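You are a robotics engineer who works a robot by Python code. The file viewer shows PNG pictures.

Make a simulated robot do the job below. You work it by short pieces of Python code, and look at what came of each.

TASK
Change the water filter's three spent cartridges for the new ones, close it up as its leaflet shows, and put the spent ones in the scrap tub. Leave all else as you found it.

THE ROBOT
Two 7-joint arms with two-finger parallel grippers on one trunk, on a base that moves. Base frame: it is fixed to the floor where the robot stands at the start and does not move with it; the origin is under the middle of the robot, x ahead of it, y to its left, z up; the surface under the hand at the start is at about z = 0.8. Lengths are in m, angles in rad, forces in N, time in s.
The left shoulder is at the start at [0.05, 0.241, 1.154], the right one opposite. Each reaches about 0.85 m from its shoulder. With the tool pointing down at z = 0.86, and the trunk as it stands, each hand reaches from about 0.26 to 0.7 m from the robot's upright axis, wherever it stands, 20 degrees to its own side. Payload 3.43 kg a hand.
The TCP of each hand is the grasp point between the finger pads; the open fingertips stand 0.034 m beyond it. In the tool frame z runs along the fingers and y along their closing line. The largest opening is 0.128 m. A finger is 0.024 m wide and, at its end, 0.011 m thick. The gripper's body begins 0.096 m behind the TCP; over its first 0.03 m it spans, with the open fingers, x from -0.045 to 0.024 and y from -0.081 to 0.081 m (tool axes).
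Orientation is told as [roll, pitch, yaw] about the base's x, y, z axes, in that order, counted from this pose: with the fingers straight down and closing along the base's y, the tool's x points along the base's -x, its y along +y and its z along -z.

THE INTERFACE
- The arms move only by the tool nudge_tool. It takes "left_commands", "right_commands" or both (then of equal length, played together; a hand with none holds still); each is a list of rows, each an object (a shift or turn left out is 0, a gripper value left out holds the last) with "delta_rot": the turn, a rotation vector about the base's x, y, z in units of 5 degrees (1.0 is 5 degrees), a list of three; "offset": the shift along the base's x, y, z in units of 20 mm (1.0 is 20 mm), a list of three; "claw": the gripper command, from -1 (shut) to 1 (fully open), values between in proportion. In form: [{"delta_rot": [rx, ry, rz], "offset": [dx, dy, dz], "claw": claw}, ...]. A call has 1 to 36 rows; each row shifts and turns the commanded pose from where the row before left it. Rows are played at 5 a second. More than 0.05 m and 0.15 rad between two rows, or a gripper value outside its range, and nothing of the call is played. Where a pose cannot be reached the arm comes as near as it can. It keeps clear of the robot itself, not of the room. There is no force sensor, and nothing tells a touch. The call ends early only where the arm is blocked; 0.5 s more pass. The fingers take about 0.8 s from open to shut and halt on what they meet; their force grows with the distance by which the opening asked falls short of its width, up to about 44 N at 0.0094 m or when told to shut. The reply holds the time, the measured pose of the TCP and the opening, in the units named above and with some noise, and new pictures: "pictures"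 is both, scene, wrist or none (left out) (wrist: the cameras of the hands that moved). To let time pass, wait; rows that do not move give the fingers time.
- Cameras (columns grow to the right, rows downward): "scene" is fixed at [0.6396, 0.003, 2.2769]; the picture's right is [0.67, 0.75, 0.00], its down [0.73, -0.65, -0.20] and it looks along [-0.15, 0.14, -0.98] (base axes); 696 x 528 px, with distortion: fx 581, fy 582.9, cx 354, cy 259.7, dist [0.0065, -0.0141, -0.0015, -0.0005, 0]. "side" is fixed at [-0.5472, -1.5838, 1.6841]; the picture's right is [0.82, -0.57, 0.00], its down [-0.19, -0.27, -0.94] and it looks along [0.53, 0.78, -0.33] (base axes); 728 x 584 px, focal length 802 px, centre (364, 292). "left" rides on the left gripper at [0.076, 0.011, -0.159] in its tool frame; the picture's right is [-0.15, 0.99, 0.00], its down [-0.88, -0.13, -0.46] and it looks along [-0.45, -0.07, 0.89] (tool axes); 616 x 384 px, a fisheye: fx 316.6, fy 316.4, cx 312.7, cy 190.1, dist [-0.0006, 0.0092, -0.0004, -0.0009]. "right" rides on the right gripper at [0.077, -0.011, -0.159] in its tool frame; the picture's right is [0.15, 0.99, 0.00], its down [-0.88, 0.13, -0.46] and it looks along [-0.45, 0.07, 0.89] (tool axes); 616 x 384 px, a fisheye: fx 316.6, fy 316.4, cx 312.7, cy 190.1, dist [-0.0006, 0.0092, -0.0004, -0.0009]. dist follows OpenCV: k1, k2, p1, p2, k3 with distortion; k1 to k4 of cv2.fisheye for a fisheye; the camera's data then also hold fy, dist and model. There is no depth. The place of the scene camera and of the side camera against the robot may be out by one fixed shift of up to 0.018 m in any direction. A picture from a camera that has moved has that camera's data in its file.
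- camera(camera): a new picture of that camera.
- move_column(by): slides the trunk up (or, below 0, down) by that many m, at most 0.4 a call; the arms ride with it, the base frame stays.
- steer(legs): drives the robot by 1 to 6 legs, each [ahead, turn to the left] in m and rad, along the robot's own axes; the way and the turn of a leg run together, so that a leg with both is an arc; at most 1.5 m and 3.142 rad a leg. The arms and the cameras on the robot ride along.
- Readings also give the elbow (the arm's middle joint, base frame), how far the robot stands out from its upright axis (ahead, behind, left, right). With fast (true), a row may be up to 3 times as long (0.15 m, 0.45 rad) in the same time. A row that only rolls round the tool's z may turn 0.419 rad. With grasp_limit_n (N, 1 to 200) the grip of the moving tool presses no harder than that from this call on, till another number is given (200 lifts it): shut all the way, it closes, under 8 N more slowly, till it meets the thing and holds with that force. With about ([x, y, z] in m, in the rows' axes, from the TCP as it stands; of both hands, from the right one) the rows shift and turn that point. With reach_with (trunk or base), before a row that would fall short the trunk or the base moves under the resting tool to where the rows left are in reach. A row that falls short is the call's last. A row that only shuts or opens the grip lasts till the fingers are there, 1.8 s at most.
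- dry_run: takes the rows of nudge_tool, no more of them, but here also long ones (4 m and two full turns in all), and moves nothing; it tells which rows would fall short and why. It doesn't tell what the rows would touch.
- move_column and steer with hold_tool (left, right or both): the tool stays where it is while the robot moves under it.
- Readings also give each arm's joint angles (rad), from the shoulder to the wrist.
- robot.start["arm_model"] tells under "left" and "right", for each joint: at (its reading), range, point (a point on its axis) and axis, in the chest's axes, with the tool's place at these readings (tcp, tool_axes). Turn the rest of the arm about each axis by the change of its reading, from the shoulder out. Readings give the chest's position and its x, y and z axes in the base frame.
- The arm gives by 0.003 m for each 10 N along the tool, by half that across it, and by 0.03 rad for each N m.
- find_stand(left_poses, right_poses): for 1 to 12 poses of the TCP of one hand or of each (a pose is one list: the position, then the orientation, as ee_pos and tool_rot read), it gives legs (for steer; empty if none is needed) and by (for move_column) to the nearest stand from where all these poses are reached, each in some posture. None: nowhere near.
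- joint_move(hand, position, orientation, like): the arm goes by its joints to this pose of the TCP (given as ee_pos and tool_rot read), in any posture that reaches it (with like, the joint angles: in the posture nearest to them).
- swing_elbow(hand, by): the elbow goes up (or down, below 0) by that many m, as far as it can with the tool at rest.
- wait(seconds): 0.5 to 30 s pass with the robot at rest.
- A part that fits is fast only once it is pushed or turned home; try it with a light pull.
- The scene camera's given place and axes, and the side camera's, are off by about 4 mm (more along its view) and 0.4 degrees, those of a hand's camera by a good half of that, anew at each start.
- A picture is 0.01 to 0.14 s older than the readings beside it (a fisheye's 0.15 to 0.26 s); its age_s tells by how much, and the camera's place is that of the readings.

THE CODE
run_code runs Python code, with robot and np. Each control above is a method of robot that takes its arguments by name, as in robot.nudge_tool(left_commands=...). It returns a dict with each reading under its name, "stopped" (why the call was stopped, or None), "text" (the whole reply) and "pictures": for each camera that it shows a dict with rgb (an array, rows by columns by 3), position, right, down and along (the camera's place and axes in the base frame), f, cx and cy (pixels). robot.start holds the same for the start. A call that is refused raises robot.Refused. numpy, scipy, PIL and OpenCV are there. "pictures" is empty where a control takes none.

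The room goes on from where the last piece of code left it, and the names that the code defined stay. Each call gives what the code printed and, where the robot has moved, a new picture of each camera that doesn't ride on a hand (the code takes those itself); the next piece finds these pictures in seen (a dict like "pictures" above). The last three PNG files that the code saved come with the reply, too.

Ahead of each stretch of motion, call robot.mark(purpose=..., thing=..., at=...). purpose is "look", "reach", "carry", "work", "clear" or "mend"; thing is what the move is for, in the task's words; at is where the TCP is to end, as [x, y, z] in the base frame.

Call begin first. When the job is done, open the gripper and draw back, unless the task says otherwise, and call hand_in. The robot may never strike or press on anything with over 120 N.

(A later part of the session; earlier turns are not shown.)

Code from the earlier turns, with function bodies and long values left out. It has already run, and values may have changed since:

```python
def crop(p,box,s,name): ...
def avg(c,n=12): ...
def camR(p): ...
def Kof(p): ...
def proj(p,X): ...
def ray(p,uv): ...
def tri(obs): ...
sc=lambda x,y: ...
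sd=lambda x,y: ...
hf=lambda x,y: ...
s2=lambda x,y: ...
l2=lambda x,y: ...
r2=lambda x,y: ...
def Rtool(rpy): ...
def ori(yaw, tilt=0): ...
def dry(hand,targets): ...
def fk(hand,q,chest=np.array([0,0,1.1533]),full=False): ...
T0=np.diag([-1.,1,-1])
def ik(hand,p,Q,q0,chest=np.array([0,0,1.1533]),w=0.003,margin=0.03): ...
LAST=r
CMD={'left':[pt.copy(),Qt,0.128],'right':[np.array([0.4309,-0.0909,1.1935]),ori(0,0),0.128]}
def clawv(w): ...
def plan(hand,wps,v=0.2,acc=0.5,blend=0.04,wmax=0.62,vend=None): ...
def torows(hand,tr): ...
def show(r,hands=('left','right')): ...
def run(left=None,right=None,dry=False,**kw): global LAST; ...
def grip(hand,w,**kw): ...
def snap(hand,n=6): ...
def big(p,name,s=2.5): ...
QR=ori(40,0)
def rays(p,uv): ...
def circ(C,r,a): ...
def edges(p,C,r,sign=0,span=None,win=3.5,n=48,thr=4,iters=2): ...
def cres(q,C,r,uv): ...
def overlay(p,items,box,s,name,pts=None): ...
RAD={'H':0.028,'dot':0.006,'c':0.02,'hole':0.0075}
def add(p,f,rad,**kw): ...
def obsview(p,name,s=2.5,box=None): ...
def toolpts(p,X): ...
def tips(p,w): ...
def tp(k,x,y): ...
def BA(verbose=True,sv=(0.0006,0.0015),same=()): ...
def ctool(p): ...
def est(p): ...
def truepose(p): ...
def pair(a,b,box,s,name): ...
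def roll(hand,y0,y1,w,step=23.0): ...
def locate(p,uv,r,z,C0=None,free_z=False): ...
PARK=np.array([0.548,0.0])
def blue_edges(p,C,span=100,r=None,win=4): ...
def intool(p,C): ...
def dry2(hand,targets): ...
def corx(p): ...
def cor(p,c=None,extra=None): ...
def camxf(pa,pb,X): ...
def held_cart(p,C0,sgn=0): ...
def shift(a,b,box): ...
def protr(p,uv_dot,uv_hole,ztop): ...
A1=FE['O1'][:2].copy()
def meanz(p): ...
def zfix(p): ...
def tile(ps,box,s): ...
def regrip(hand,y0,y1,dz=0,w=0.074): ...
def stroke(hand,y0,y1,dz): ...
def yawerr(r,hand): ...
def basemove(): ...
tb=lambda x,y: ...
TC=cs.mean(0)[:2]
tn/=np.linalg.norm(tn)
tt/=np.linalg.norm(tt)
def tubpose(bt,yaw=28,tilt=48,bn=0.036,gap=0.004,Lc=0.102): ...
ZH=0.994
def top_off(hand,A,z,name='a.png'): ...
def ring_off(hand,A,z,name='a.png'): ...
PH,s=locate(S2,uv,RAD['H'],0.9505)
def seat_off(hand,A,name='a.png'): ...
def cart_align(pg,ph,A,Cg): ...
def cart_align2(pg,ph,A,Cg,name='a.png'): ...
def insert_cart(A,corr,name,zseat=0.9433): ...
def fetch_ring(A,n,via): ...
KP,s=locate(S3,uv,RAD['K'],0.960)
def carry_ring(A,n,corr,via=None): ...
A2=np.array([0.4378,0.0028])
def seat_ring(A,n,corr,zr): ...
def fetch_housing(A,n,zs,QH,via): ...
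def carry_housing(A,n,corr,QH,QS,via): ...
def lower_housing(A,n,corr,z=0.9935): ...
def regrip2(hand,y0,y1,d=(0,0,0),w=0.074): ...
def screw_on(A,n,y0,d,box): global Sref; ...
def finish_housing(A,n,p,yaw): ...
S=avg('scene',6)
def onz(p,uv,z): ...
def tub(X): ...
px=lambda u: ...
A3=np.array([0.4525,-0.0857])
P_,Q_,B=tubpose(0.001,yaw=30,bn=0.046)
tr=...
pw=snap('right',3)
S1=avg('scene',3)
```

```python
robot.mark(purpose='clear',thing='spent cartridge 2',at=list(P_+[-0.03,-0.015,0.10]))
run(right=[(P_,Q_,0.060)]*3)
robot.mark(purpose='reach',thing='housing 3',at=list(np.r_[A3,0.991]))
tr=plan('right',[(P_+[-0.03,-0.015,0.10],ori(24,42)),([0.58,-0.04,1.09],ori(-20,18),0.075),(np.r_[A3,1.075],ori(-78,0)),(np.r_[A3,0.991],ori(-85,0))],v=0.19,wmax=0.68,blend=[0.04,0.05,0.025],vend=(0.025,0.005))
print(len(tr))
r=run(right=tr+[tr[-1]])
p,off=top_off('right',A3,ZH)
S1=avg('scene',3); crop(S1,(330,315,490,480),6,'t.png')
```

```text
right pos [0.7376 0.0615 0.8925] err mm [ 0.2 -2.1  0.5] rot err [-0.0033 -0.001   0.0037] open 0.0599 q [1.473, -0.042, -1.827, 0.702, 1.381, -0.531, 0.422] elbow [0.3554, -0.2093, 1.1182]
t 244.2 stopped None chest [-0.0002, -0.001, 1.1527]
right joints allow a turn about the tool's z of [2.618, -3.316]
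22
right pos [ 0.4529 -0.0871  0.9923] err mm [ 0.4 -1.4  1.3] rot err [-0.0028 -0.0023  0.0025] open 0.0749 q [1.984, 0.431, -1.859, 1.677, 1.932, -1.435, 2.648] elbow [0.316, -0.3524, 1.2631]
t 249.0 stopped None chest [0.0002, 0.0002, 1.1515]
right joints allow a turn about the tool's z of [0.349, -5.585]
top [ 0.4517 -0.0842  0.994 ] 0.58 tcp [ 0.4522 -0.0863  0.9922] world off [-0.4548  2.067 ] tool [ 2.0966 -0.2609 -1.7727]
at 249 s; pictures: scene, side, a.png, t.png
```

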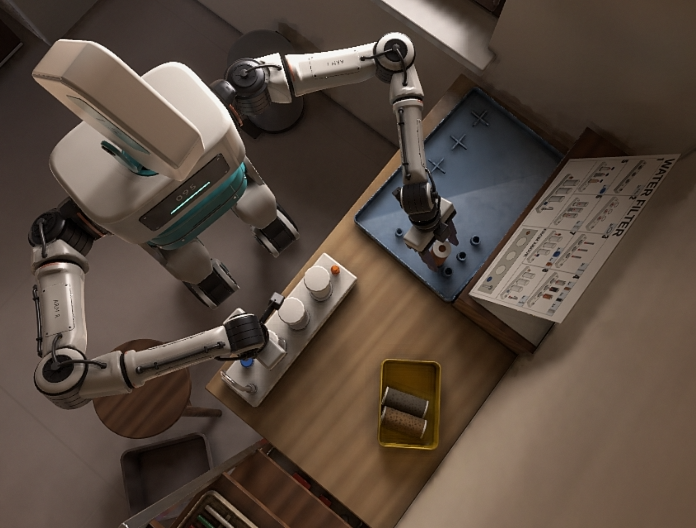

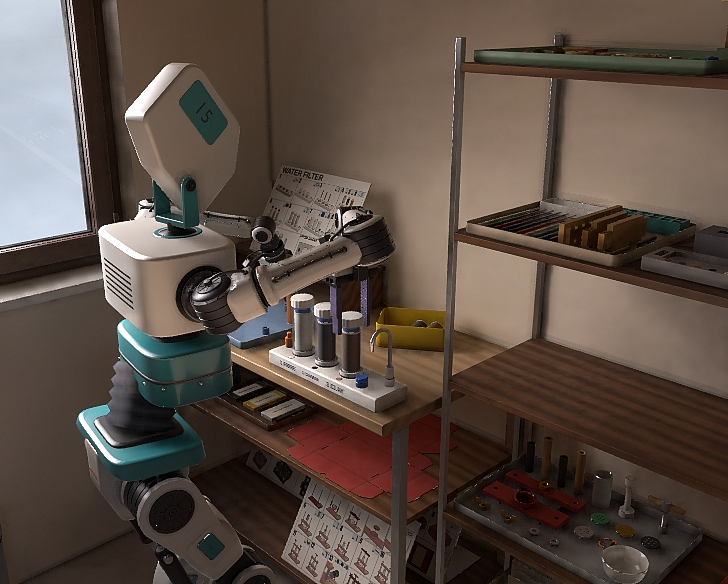

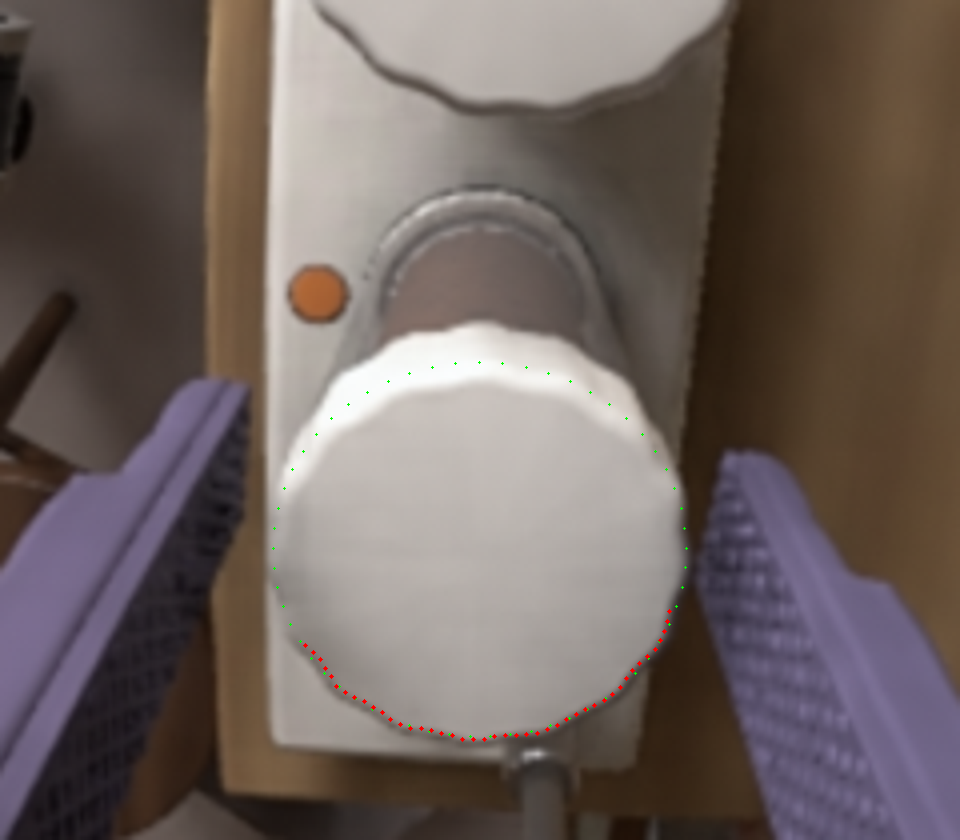

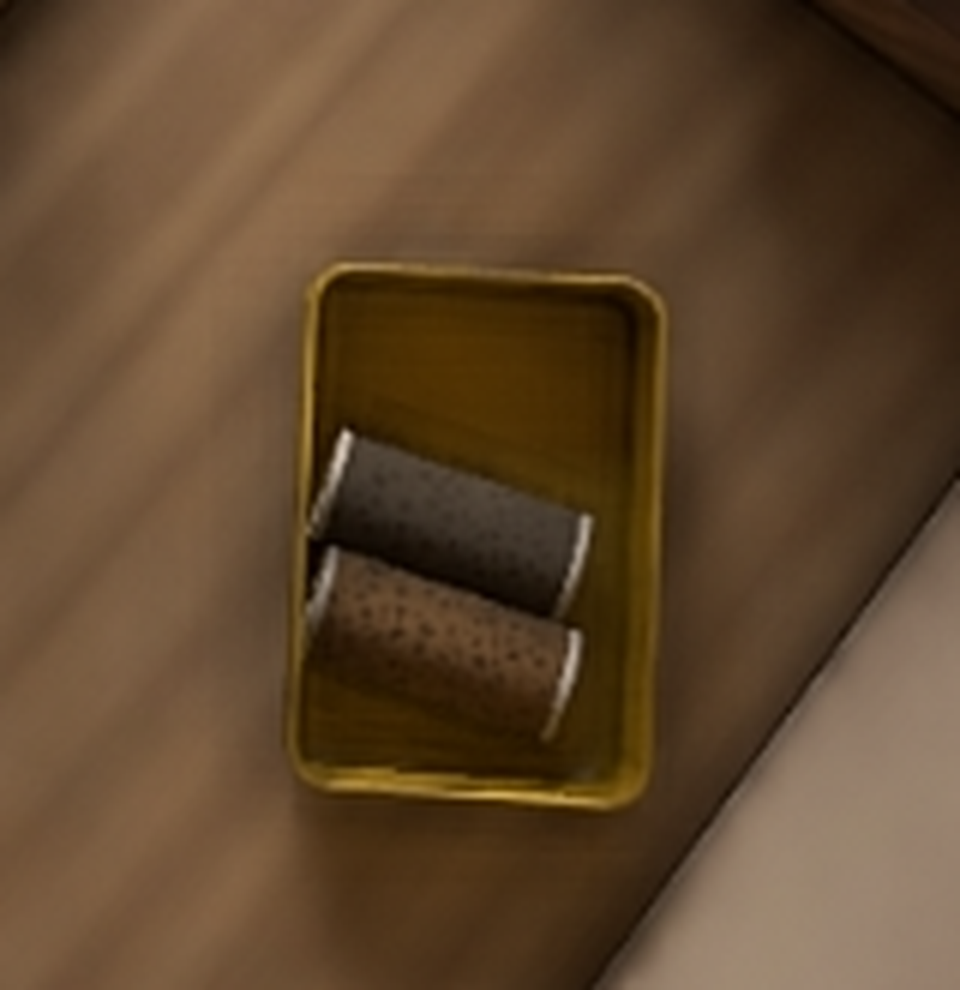

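```python
A3=np.array([0.4519,-0.0848])
pc=CMD['right'][0]+[-0.0004,0.0015,0]; Q=CMD['right'][1]
robot.mark(purpose='work',thing='housing 3',at=list(np.r_[A3,0.993]))
Sref=avg('scene',3)
run(right=[(pc,Q,0.066),(pc,Q,0.04)])
z0=LAST['right_ee_pos'][2]
r=run(right=stroke('right',-85,165,0.002)); print('rise',r['right_ee_pos'][2]-z0,'yawerr',yawerr(r,'right'))
print('base shift px',shift(Sref,avg('scene',3),(325,255,355,290)))
p,off=top_off('right',A3,ZH+0.002)
```

```text
right pos [ 0.4533 -0.0863  0.9917] err mm [ 1.2 -2.1  0.7] rot err [-0.0049 -0.0014  0.0035] open 0.0576 q [1.983, 0.428, -1.857, 1.676, 1.93, -1.435, 2.649] elbow [0.3204, -0.3556, 1.2618]
t 249.7 stopped None chest [0.0003, 0.0002, 1.1515]
right joints allow a turn about the tool's z of [0.349, -5.585]
right pos [ 0.4534 -0.0859  0.9948] err mm [ 1.3 -1.7  1.8] rot err [-0.0021  0.0037  0.0002] open 0.0576 q [1.744, 0.456, -1.548, 1.669, 1.738, -1.656, -1.658] elbow [0.3317, -0.3589, 1.2019]
t 252.7 stopped None chest [0.0011, -0.0007, 1.1528]
right joints allow a turn about the tool's z of [4.712, -1.222]
rise 0.0030999999999999917 yawerr 0.0002112338992553905
base shift px [ 0.0195 -0.0103]
top [ 0.4514 -0.0856  0.996 ] 0.56 tcp [ 0.4532 -0.0861  0.9947] world off [-1.7611  0.4735] tool [-1.8268  0.0037 -1.2804]
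at 253 s; pictures: scene, side, a.png
```

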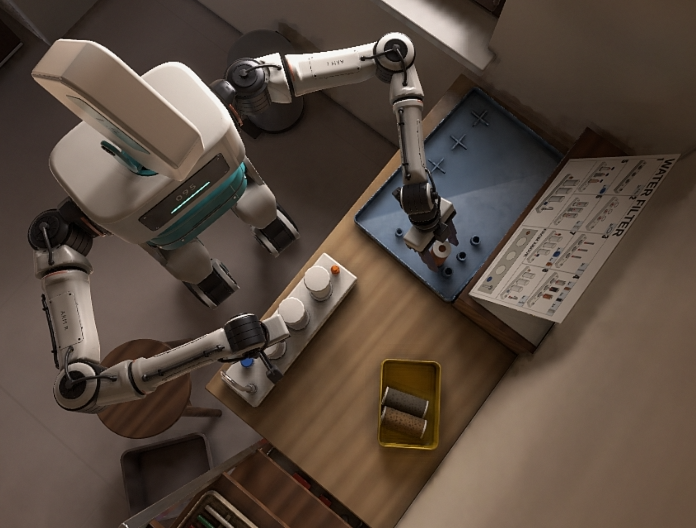

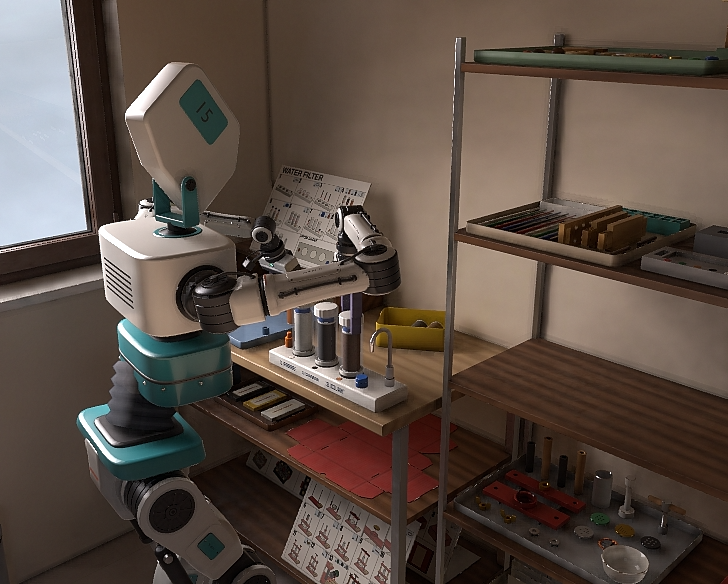

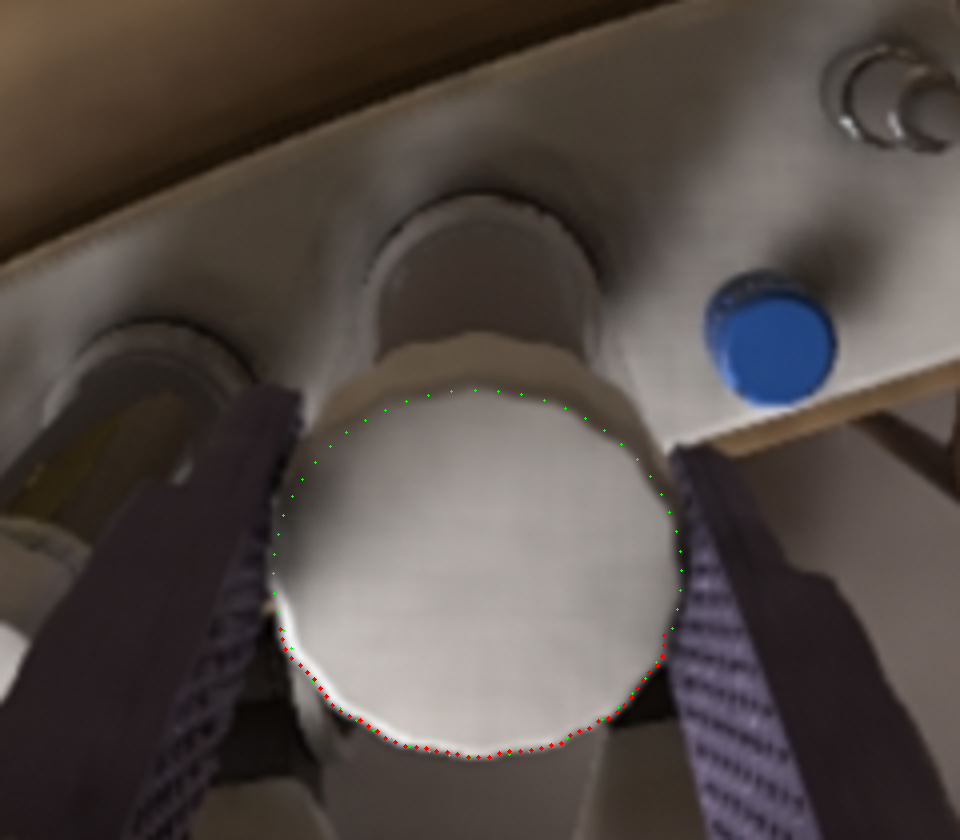

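```python
regrip2('right',165,-85,np.array([-0.0011,0.0005,0]))
z0=LAST['right_ee_pos'][2]
r=run(right=stroke('right',-85,165,0.002)); print('== rise',r['right_ee_pos'][2]-z0,'yawerr',yawerr(r,'right'))
regrip('right',165,-85)
z0=LAST['right_ee_pos'][2]
r=run(right=stroke('right',-85,152,0.005)); print('== rise',r['right_ee_pos'][2]-z0,'yawerr',yawerr(r,'right'))
print('base shift px',shift(Sref,avg('scene',3),(325,255,355,290)))
p,off=top_off('right',A3,ZH+0.009)
D=avg('side',3); crop(D,(260,260,420,420),6,'t.png')
```

```text
right pos [ 0.4521 -0.0865  0.9942] err mm [ 0.  -2.3  1.2] rot err [-0.0021  0.0037  0.0022] open 0.0736 q [1.744, 0.454, -1.548, 1.67, 1.738, -1.655, -1.656] elbow [0.3317, -0.3589, 1.2019]
t 253.4 stopped None chest [0.0009, -0.0005, 1.1528]
right joints allow a turn about the tool's z of [4.712, -1.222]
right pos [ 0.4524 -0.0867  0.9941] err mm [ 1.4 -3.   1.1] rot err [-0.005  -0.0004 -0.0015] open 0.0736 q [1.991, 0.422, -1.862, 1.67, 1.943, -1.436, 2.653] elbow [0.316, -0.3526, 1.2646]
t 256.4 stopped None chest [-0.0006, 0.0012, 1.1514]
right joints allow a turn about the tool's z of [0.349, -5.585]
right pos [ 0.4526 -0.0867  0.9943] err mm [ 1.6 -3.   1.3] rot err [-0.0048 -0.0024 -0.0015] open 0.0578 q [1.991, 0.422, -1.862, 1.67, 1.941, -1.436, 2.651] elbow [0.316, -0.3526, 1.2646]
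t 257.2 stopped None chest [-0.0006, 0.0012, 1.1514]
right joints allow a turn about the tool's z of [0.349, -5.585]
right pos [ 0.4528 -0.0872  0.9965] err mm [ 1.8 -3.5  1.5] rot err [-0.0014  0.0024  0.0012] open 0.0578 q [1.747, 0.454, -1.545, 1.665, 1.744, -1.662, -1.66] elbow [0.3349, -0.3569, 1.201]
t 260.2 stopped None chest [0.0006, -0.0007, 1.1518]
right joints allow a turn about the tool's z of [4.712, -1.222]
== rise 0.0022000000000000908 yawerr 0.0012087334048670982
right pos [ 0.4508 -0.0835  0.996 ] err mm [-0.2  0.2  1. ] rot err [0.0015 0.0058 0.0062] open 0.0739 q [1.747, 0.452, -1.543, 1.667, 1.745, -1.66, -1.66] elbow [0.3349, -0.3569, 1.201]
t 261.0 stopped None chest [0.0001, -0.0003, 1.1518]
right joints allow a turn about the tool's z of [4.712, -1.222]
right pos [ 0.4517 -0.0846  0.9959] err mm [ 0.7 -0.9  0.9] rot err [-0.0032  0.0017 -0.0045] open 0.0739 q [1.99, 0.424, -1.857, 1.672, 1.943, -1.44, 2.655] elbow [0.316, -0.3518, 1.2662]
t 263.8 stopped None chest [0.0002, -0.0005, 1.1518]
right joints allow a turn about the tool's z of [0.349, -5.585]
right pos [ 0.4524 -0.0849  0.9962] err mm [ 1.4 -1.2  1.2] rot err [-0.003  -0.0003 -0.0035] open 0.058 q [1.99, 0.424, -1.855, 1.67, 1.941, -1.44, 2.655] elbow [0.316, -0.3518, 1.2662]
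t 264.6 stopped None chest [0.0004, -0.0004, 1.1518]
right joints allow a turn about the tool's z of [0.349, -5.585]
right pos [ 0.4525 -0.085   1.0022] err mm [ 1.5 -1.3  2.2] rot err [-0.0017  0.0032  0.0041] open 0.058 q [1.737, 0.452, -1.522, 1.665, 1.735, -1.681, -1.429] elbow [0.3325, -0.3598, 1.2018]
t 267.5 stopped None chest [0.0004, 0.0005, 1.1536]
right joints allow a turn about the tool's z of [4.538, -1.571]
== rise 0.006000000000000005 yawerr 0.004102532527454639
base shift px [ 0.0141 -0.0001]
top [ 0.4496 -0.0839  1.003 ] 0.59 tcp [ 0.4524 -0.0853  1.002 ] world off [-2.7576  1.4086] tool [-3.0965  0.0499 -1.0073]
at 267 s; pictures: scene, side, a.png, t.png
```

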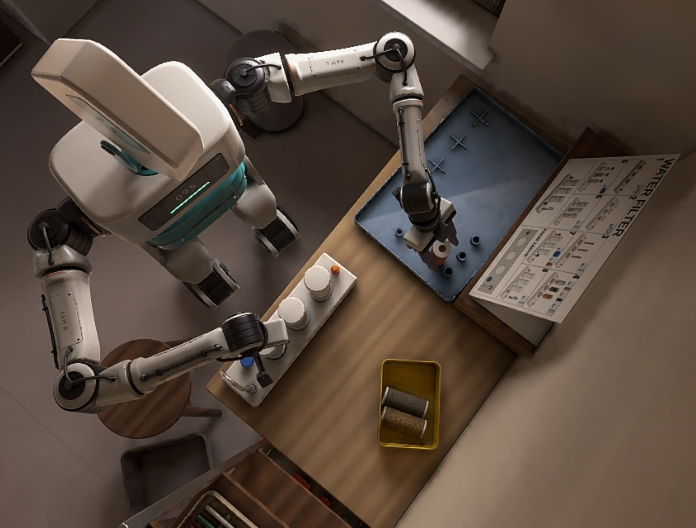

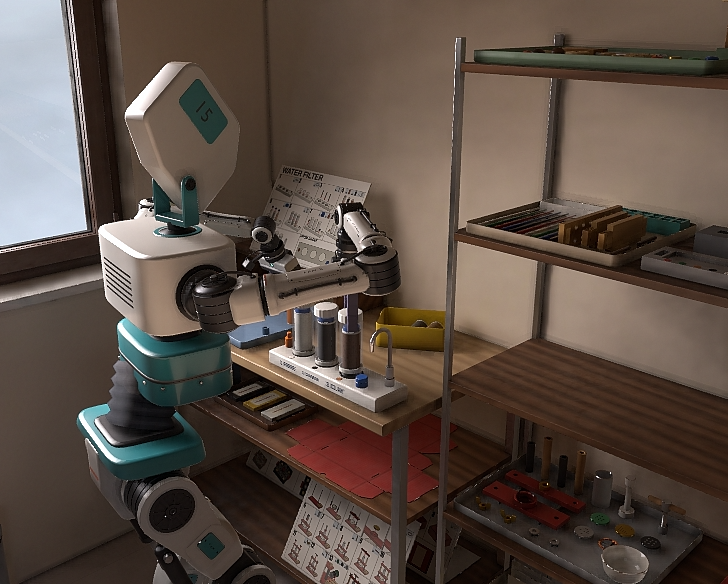

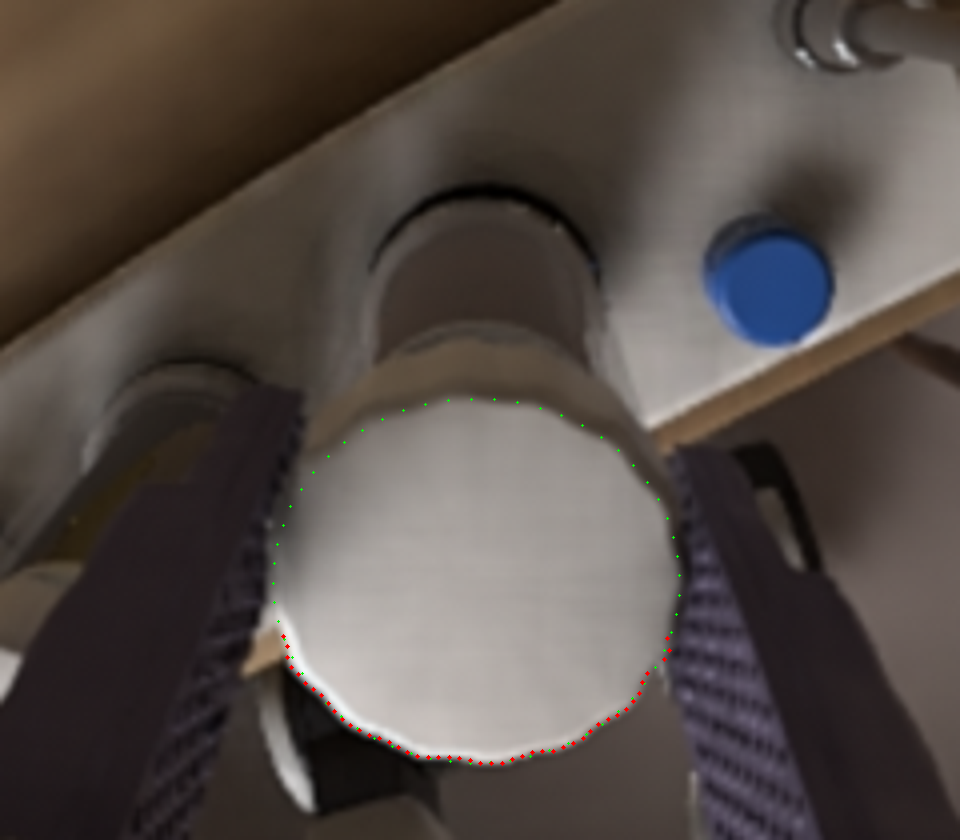

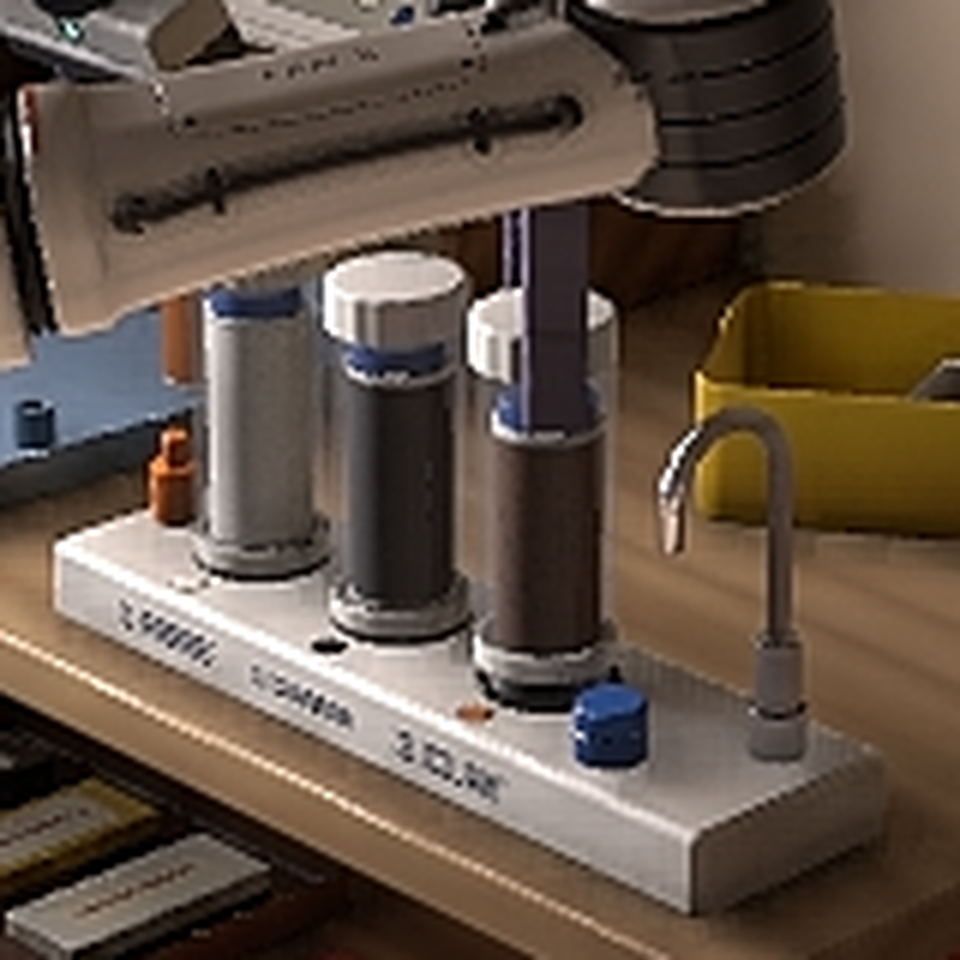

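```python
q=CMD['right'][0]+[0.0012,-0.0007,0]; Qa=CMD['right'][1]
robot.mark(purpose='carry',thing='housing 3',at=list(np.r_[PARK,0.947]))
tr=plan('right',[(q+[0,0,0.012],),(np.r_[q[:2],1.125],Qa),(np.r_[q[:2],1.158],ori(146,0)),(np.r_[PARK+[0,-0.01],1.15],ori(112,0)),(np.r_[PARK,1.05],ori(92,0)),(np.r_[PARK,0.9462],ori(92,0))],v=0.15,acc=0.35,wmax=0.7,blend=[0.005,0.01,0.02,0.04,0.02],vend=(0.02,0.010))
print(len(tr))
for p,Q,w in tr: print(p.round(4),round(np.linalg.norm(p[:2]-A2),3))
r=run(right=tr+[tr[-1]])
D=avg('side',3); crop(D,(260,260,420,420),6,'t.png')
pw=snap('right',3); big(pw,'a.png',2)
```

```text
21
[ 0.4517 -0.0841  1.0071] 0.088
[ 0.4522 -0.0844  1.0276] 0.088
[ 0.4522 -0.0844  1.0566] 0.088
[ 0.4522 -0.0844  1.0859] 0.088
[ 0.4522 -0.0844  1.1151] 0.088
[ 0.4523 -0.0843  1.1442] 0.088
[ 0.464  -0.0753  1.157 ] 0.082
[ 0.486  -0.0582  1.1552] 0.078
[ 0.508  -0.041   1.1533] 0.083
[ 0.5288 -0.0247  1.15  ] 0.095
[ 0.5424 -0.0131  1.1376] 0.106
[ 0.5479 -0.0066  1.1153] 0.11
[ 0.548  -0.0036  1.0864] 0.11
[ 0.548  -0.0009  1.0573] 0.11
[0.548  0.     1.0281] 0.11
[0.548  0.     0.9988] 0.11
[0.548  0.     0.9722] 0.11
[0.548  0.     0.9579] 0.11
[0.548  0.     0.9534] 0.11
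[0.548  0.     0.9495] 0.11
[0.548  0.     0.9462] 0.11
right pos [ 0.5488 -0.0025  0.9492] err mm [ 0.8 -2.5  3. ] rot err [ 0.003   0.0011 -0.0047] open 0.058 q [1.747, 0.037, -1.787, 1.007, 1.833, -1.491, -0.663] elbow [0.3563, -0.2331, 1.2017]
t 271.9 stopped None chest [0.0006, 0.0002, 1.1528]
right joints allow a turn about the tool's z of [3.84, -2.269]
at 272 s; pictures: scene, side, t.png, a.png
```

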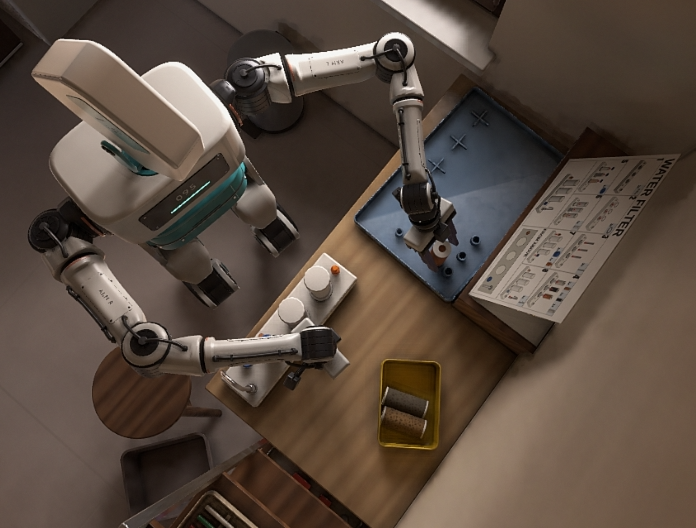

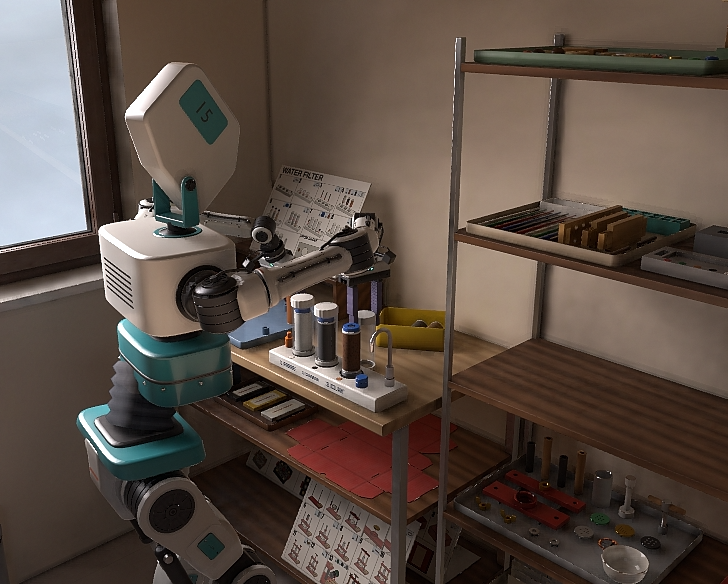

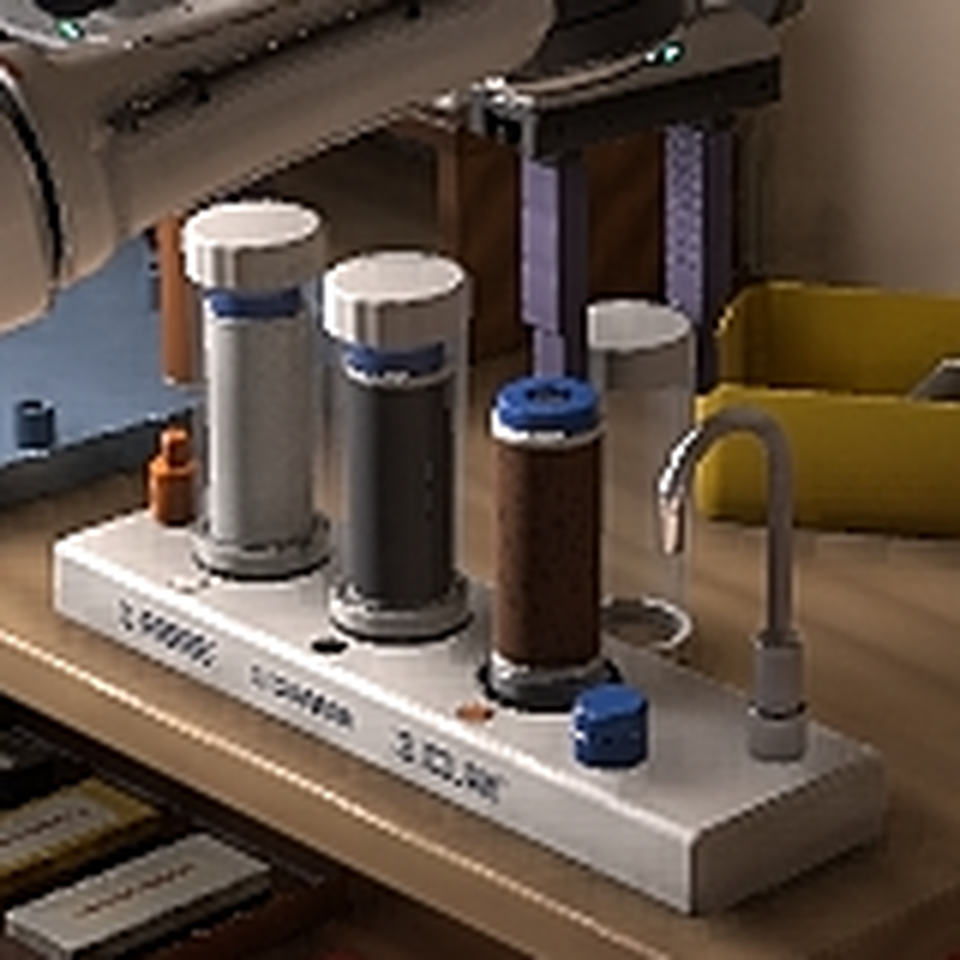

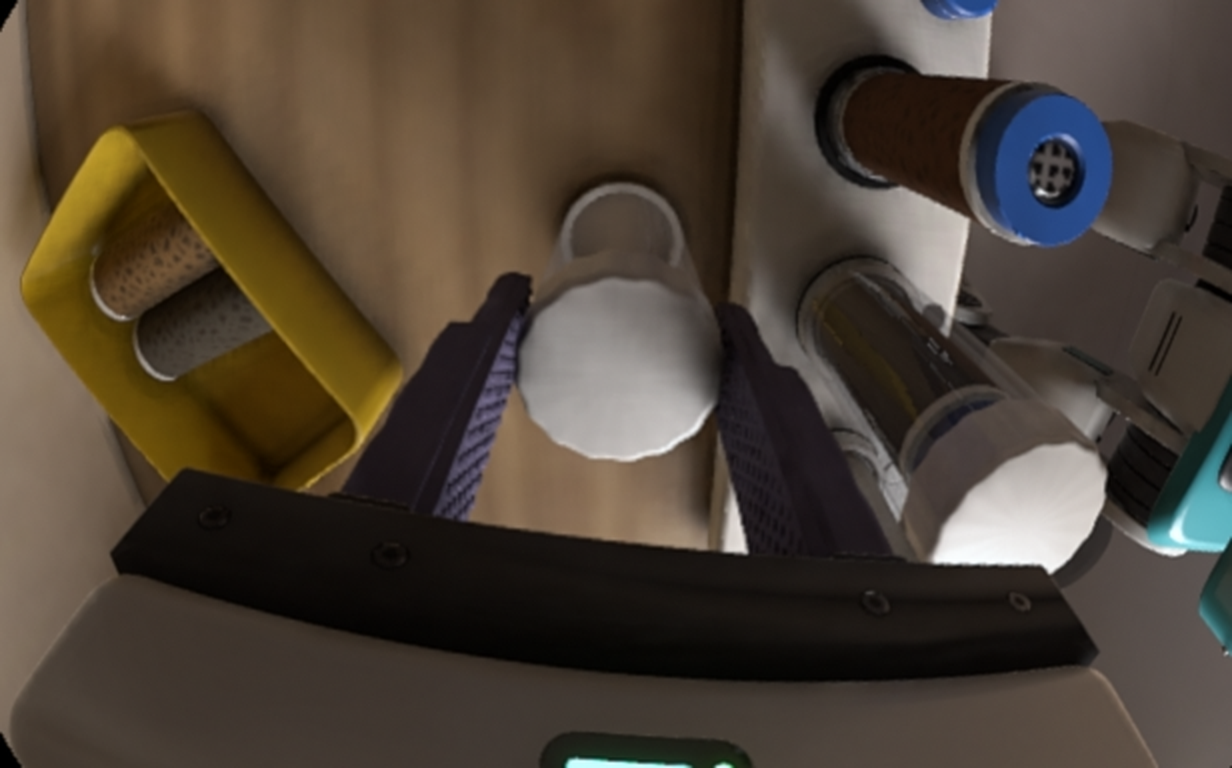

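```python
A3=np.array([0.4513,-0.0848])
pz=np.r_[PARK,0.9472]; Qp=CMD['right'][1]
robot.mark(purpose='clear',thing='housing 3',at=list(np.r_[PARK,1.03]))
run(right=[(pz,Qp,0.04),(pz,Qp,0.076),(pz,Qp,0.076)])
robot.mark(purpose='reach',thing='blue cap 3',at=list(np.r_[A3,0.9925]))
a=A3+[-0.001,0.001]
tr=plan('right',[(np.r_[PARK,1.025],ori(88,0)),(np.r_[0.52,-0.06,1.055],ori(72,0),0.060),(np.r_[a,1.05],ori(60,0),0.056),(np.r_[a,0.9925],ori(60,0))],v=0.17,blend=[0.025,0.025,0.022],vend=(0.025,0.005))
r=run(right=tr+[tr[-1]])
p,off=ring_off('right',A3,0.9655)
S2=avg('scene',6); S2['hand']='scene'
uv=edges(S2,np.r_[PARK,0.9505],RAD['H'],sign=1,span=110); PH,s=locate(S2,uv,RAD['H'],0.9505); print('PH',PH,s,len(uv))
overlay(S2,[(PH,RAD['H'])],(290,310,370,390),10,'t.png',uv)
```

```text
right pos [ 0.5493 -0.0037  0.9481] err mm [ 1.3 -3.7  0.9] rot err [ 0.003   0.0011 -0.0047] open 0.0757 q [1.747, 0.037, -1.785, 1.005, 1.833, -1.492, -0.663] elbow [0.3567, -0.2325, 1.2041]
t 273.0 stopped None chest [0.0007, 0.0003, 1.1528]
right joints allow a turn about the tool's z of [3.84, -2.269]
right pos [ 0.4517 -0.0857  0.993 ] err mm [ 1.4 -1.9  0.5] rot err [ 0.      0.     -0.0022] open 0.0564 q [1.946, 0.44, -1.805, 1.679, 1.902, -1.471, 0.138] elbow [0.3176, -0.3545, 1.2516]
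t 275.8 stopped None chest [-0.0001, -0.0001, 1.1513]
right joints allow a turn about the tool's z of [3.316, -3.142]
ring [ 0.4539 -0.0844  0.9655] 0.63 tcp [ 0.4512 -0.0859  0.9929] world off [2.6748 1.5558] tool [-2.7017 -1.5883 27.4429]
PH [ 0.5485 -0.0018  0.9505] 0.22480827434009315 48
at 276 s; pictures: scene, side, a.png, t.png
```

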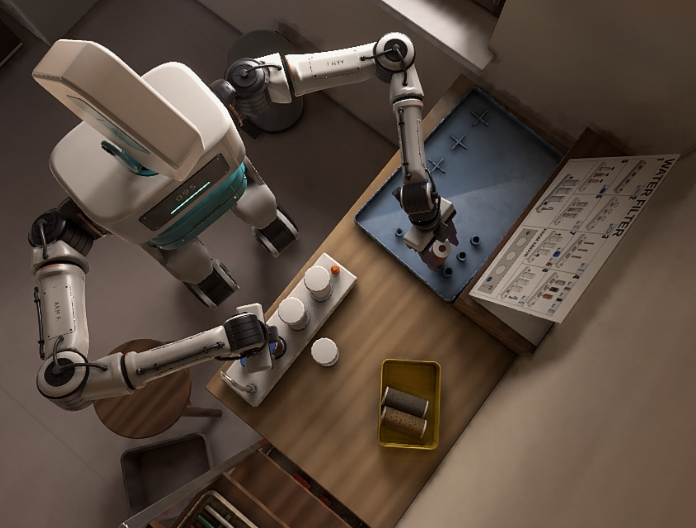

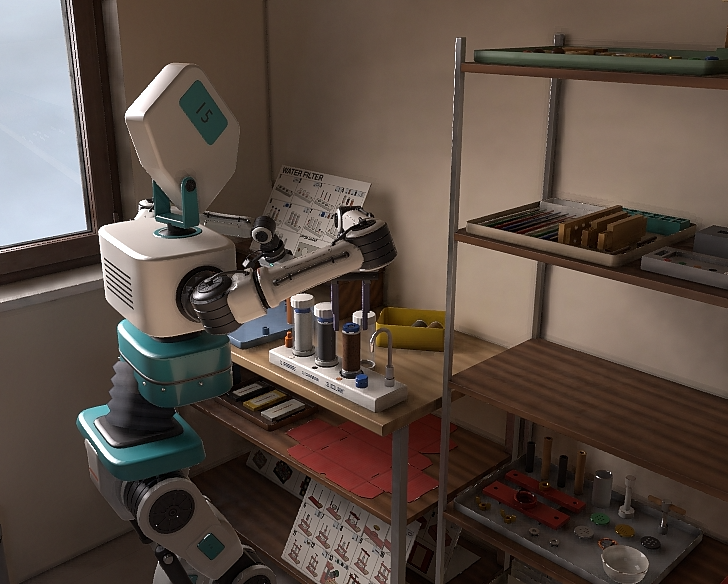

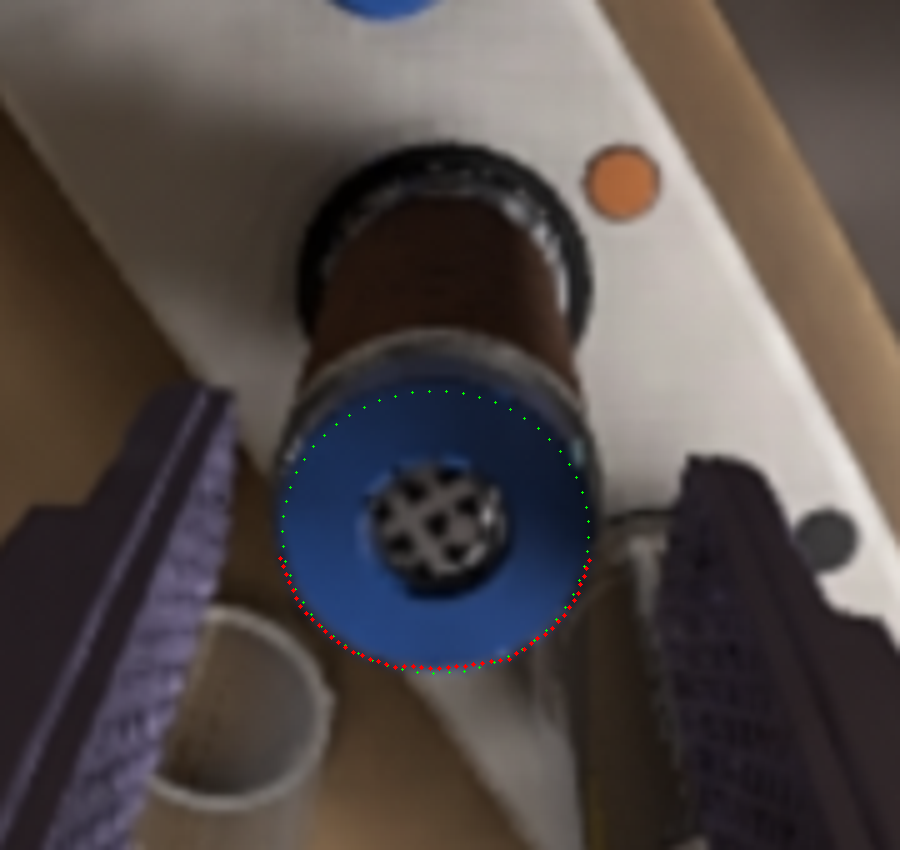

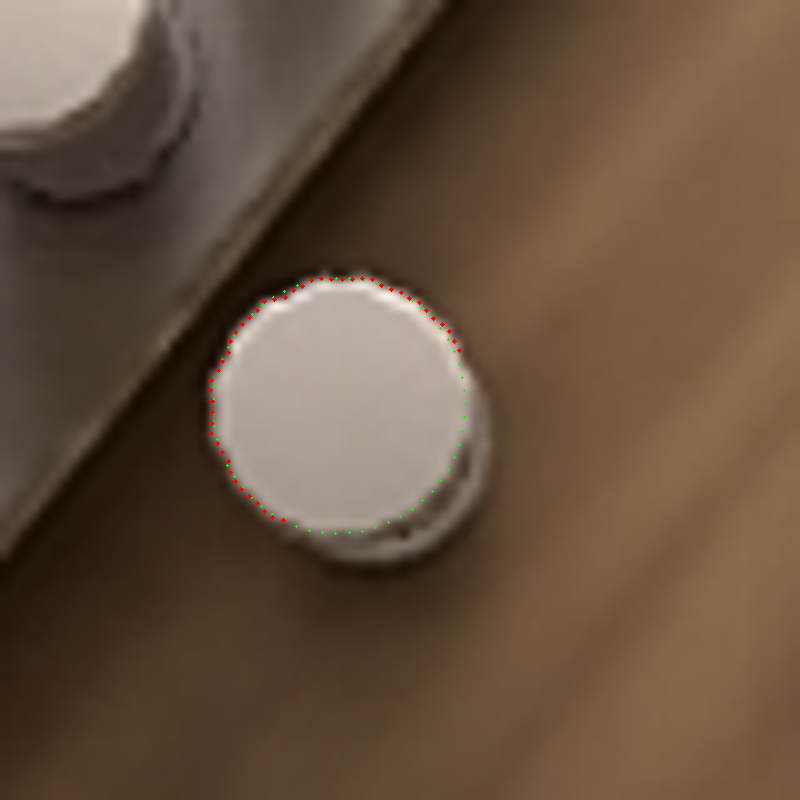

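```python
Qk=ori(60,0); pk=CMD['right'][0]+[0.0022,0.0009,0]
run(right=[(pk,Qk,0.048),(pk,Qk,0.025)])
tgt=PH[:2]+[-0.001,0.002]
robot.mark(purpose='carry',thing='blue cap 3',at=list(np.r_[PH[:2],0.9865]))
tr=plan('right',[(pk+[0,0,0.048],),(np.r_[0.51,-0.055,1.045],),(np.r_[tgt,1.03],),(np.r_[tgt,0.9855],)],v=0.15,blend=[0.022,0.025,0.02],vend=(0.02,0.007))
r=run(right=tr+[tr[-1]])
pw=snap('right',3); crop(pw,(160,20,460,260),4,'a.png')
D=avg('side',3); crop(D,(260,260,420,420),6,'t.png')
```

```text
right pos [ 0.4523 -0.0843  0.9924] err mm [-0.2 -1.4 -0.1] rot err [ 0.      0.     -0.0022] open 0.0375 q [1.943, 0.435, -1.803, 1.67, 1.902, -1.471, 0.133] elbow [0.32, -0.3567, 1.2505]
t 276.7 stopped None chest [-0.0001, -0.0001, 1.1513]
right joints allow a turn about the tool's z of [3.316, -3.142]
right pos [ 0.5477 -0.0024  0.9875] err mm [ 0.2 -2.6  2. ] rot err [-0.0007  0.0027 -0.0022] open 0.0375 q [1.817, 0.028, -1.782, 0.981, 1.89, -1.541, -0.122] elbow [0.353, -0.2288, 1.2279]
t 279.3 stopped None chest [-0.0002, 0.0005, 1.1532]
right joints allow a turn about the tool's z of [3.316, -2.793]
at 279 s; pictures: scene, side, a.png, t.png
```

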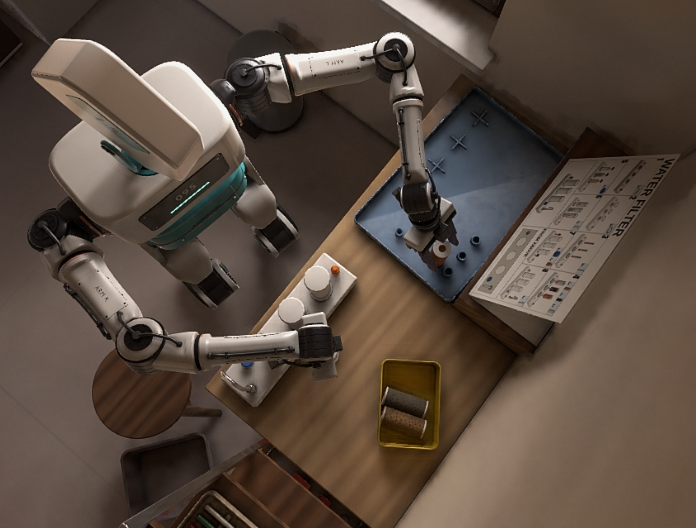

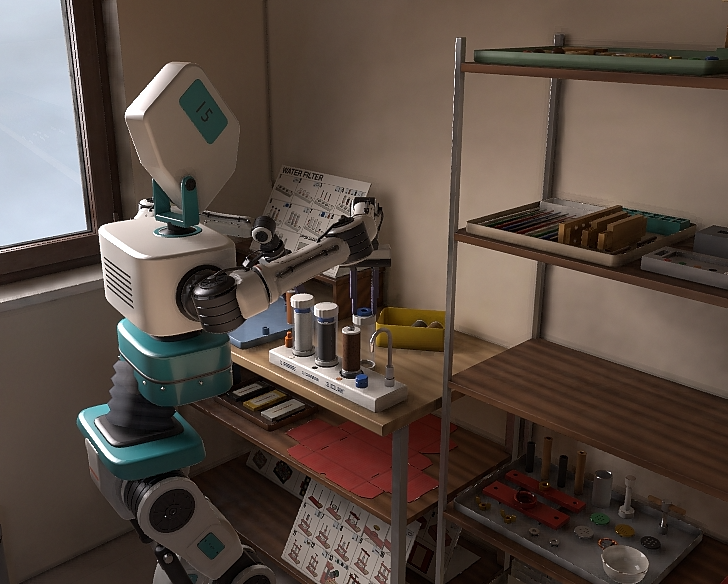

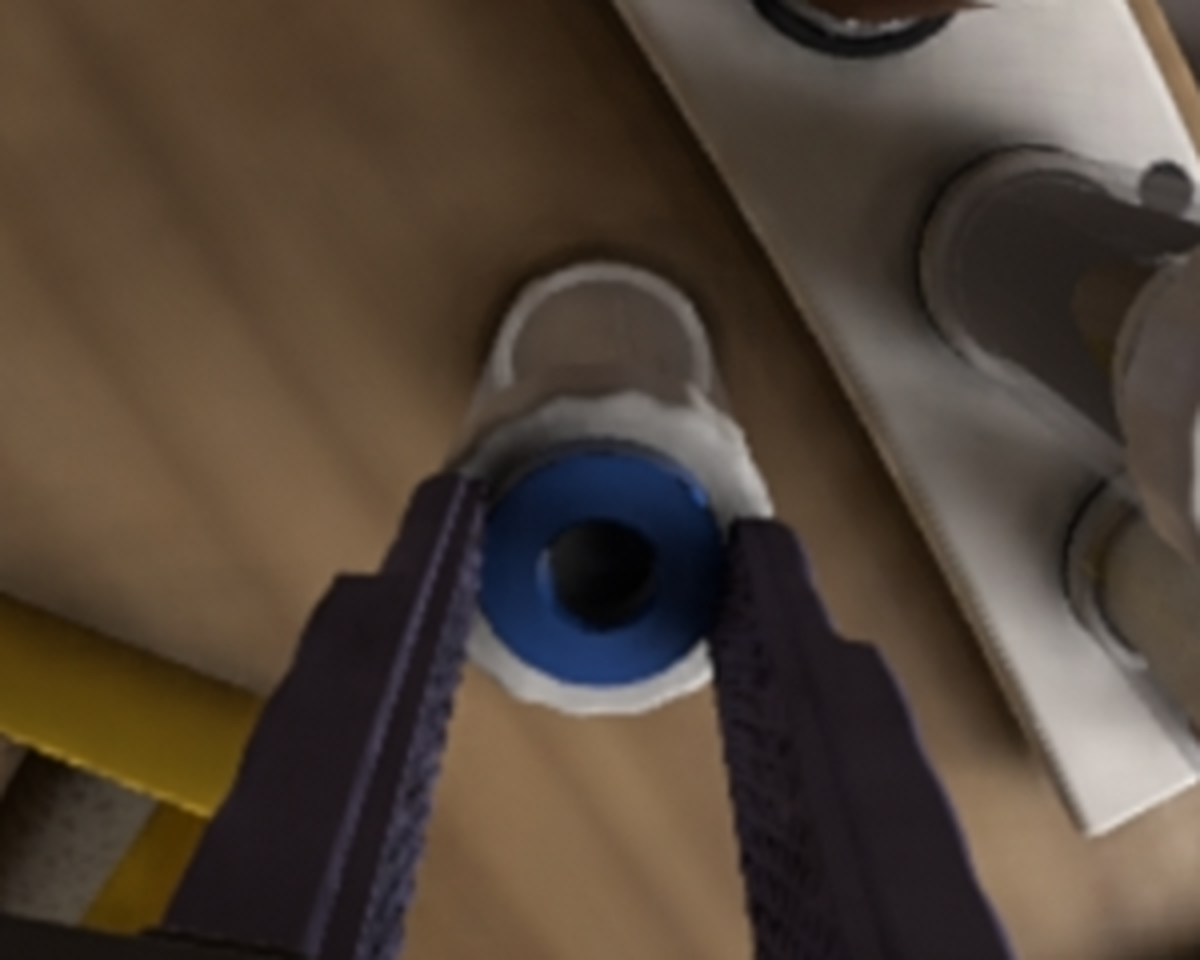

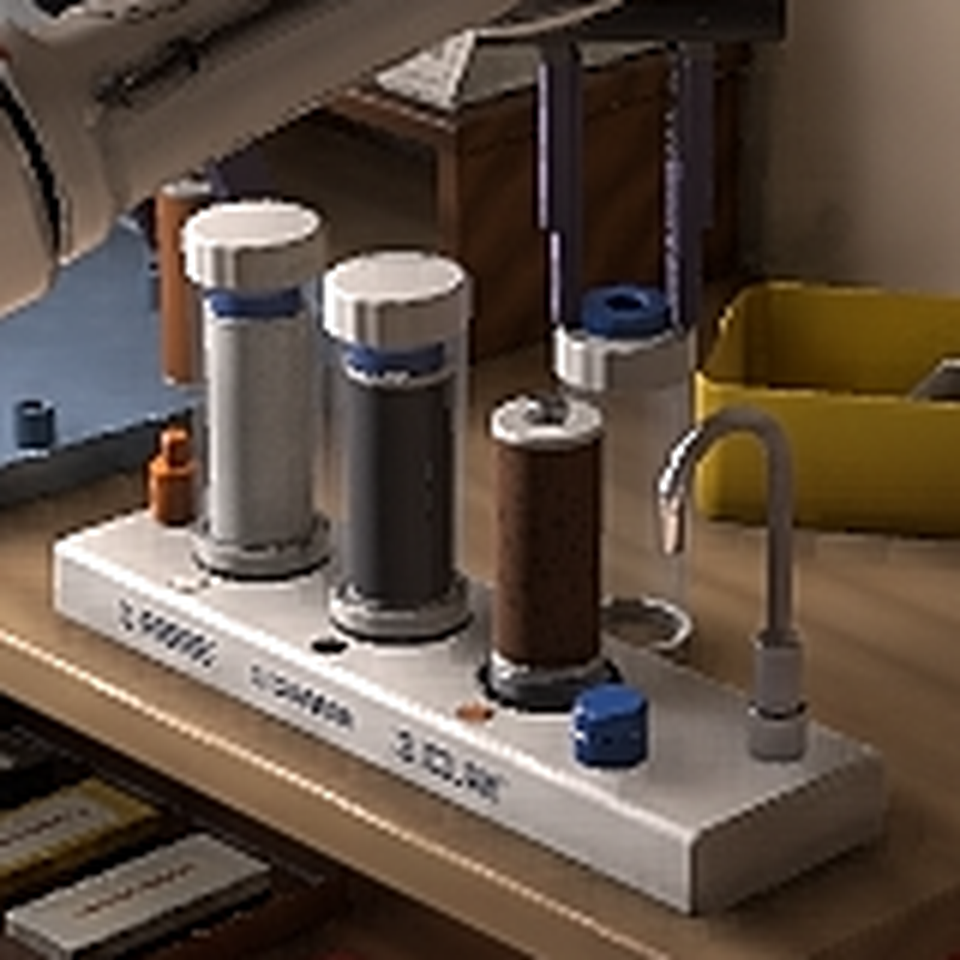

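```python
pz=CMD['right'][0]+[0,0,0.0005]
robot.mark(purpose='clear',thing='blue cap 3',at=list(np.r_[PH[:2],1.03]))
run(right=[(pz,Qk,0.025),(pz,Qk,0.064),(pz,Qk,0.064)])
robot.mark(purpose='reach',thing='spent cartridge 3',at=list(np.r_[A3,0.955]))
a=A3+[0.0005,0.0015]
tr=plan('right',[(pz+[0,0,0.048],ori(56,0)),(np.r_[0.515,-0.06,1.045],ori(48,0)),(np.r_[a,1.04],QR),(np.r_[a,0.955],QR)],v=0.17,blend=[0.02,0.025,0.022],vend=(0.025,0.005))
r=run(right=tr+[tr[-1]])
p,off,O=seat_off('right',A3)
S3=avg('scene',8); S3['hand']='scene'
uv=blue_edges(S3,np.r_[PH[:2],0.96],span=120,win=3); KP,s=locate(S3,uv,RAD['K'],0.960); print('KP',KP,s,len(uv))
overlay(S3,[(KP,RAD['K'])],(290,310,370,390),10,'t.png',uv)
```

```text
right pos [ 0.5471 -0.0013  0.9864] err mm [-0.4 -1.5  0.4] rot err [-0.0007  0.0027 -0.0022] open 0.0646 q [1.817, 0.026, -1.782, 0.977, 1.89, -1.543, -0.122] elbow [0.353, -0.2288, 1.2279]
t 280.4 stopped None chest [-0.0002, 0.0005, 1.1532]
right joints allow a turn about the tool's z of [3.316, -2.793]
right pos [ 0.4512 -0.0866  0.9552] err mm [-0.6 -3.3  0.2] rot err [0.0017 0.0027 0.0029] open 0.0646 q [1.922, 0.429, -1.887, 1.696, 1.874, -1.377, 0.487] elbow [0.3239, -0.3507, 1.2439]
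t 283.0 stopped None chest [-0.0002, 0.0007, 1.1504]
right joints allow a turn about the tool's z of [2.793, -3.491]
seat [ 0.4521 -0.0858  0.8407] 0.17 tcp [ 0.4519 -0.0855  0.9554] world off [ 0.1236 -0.3315]
KP [ 0.5495 -0.003   0.96  ] 0.14671239764011354 48
at 283 s; pictures: scene, side, a.png, t.png
```

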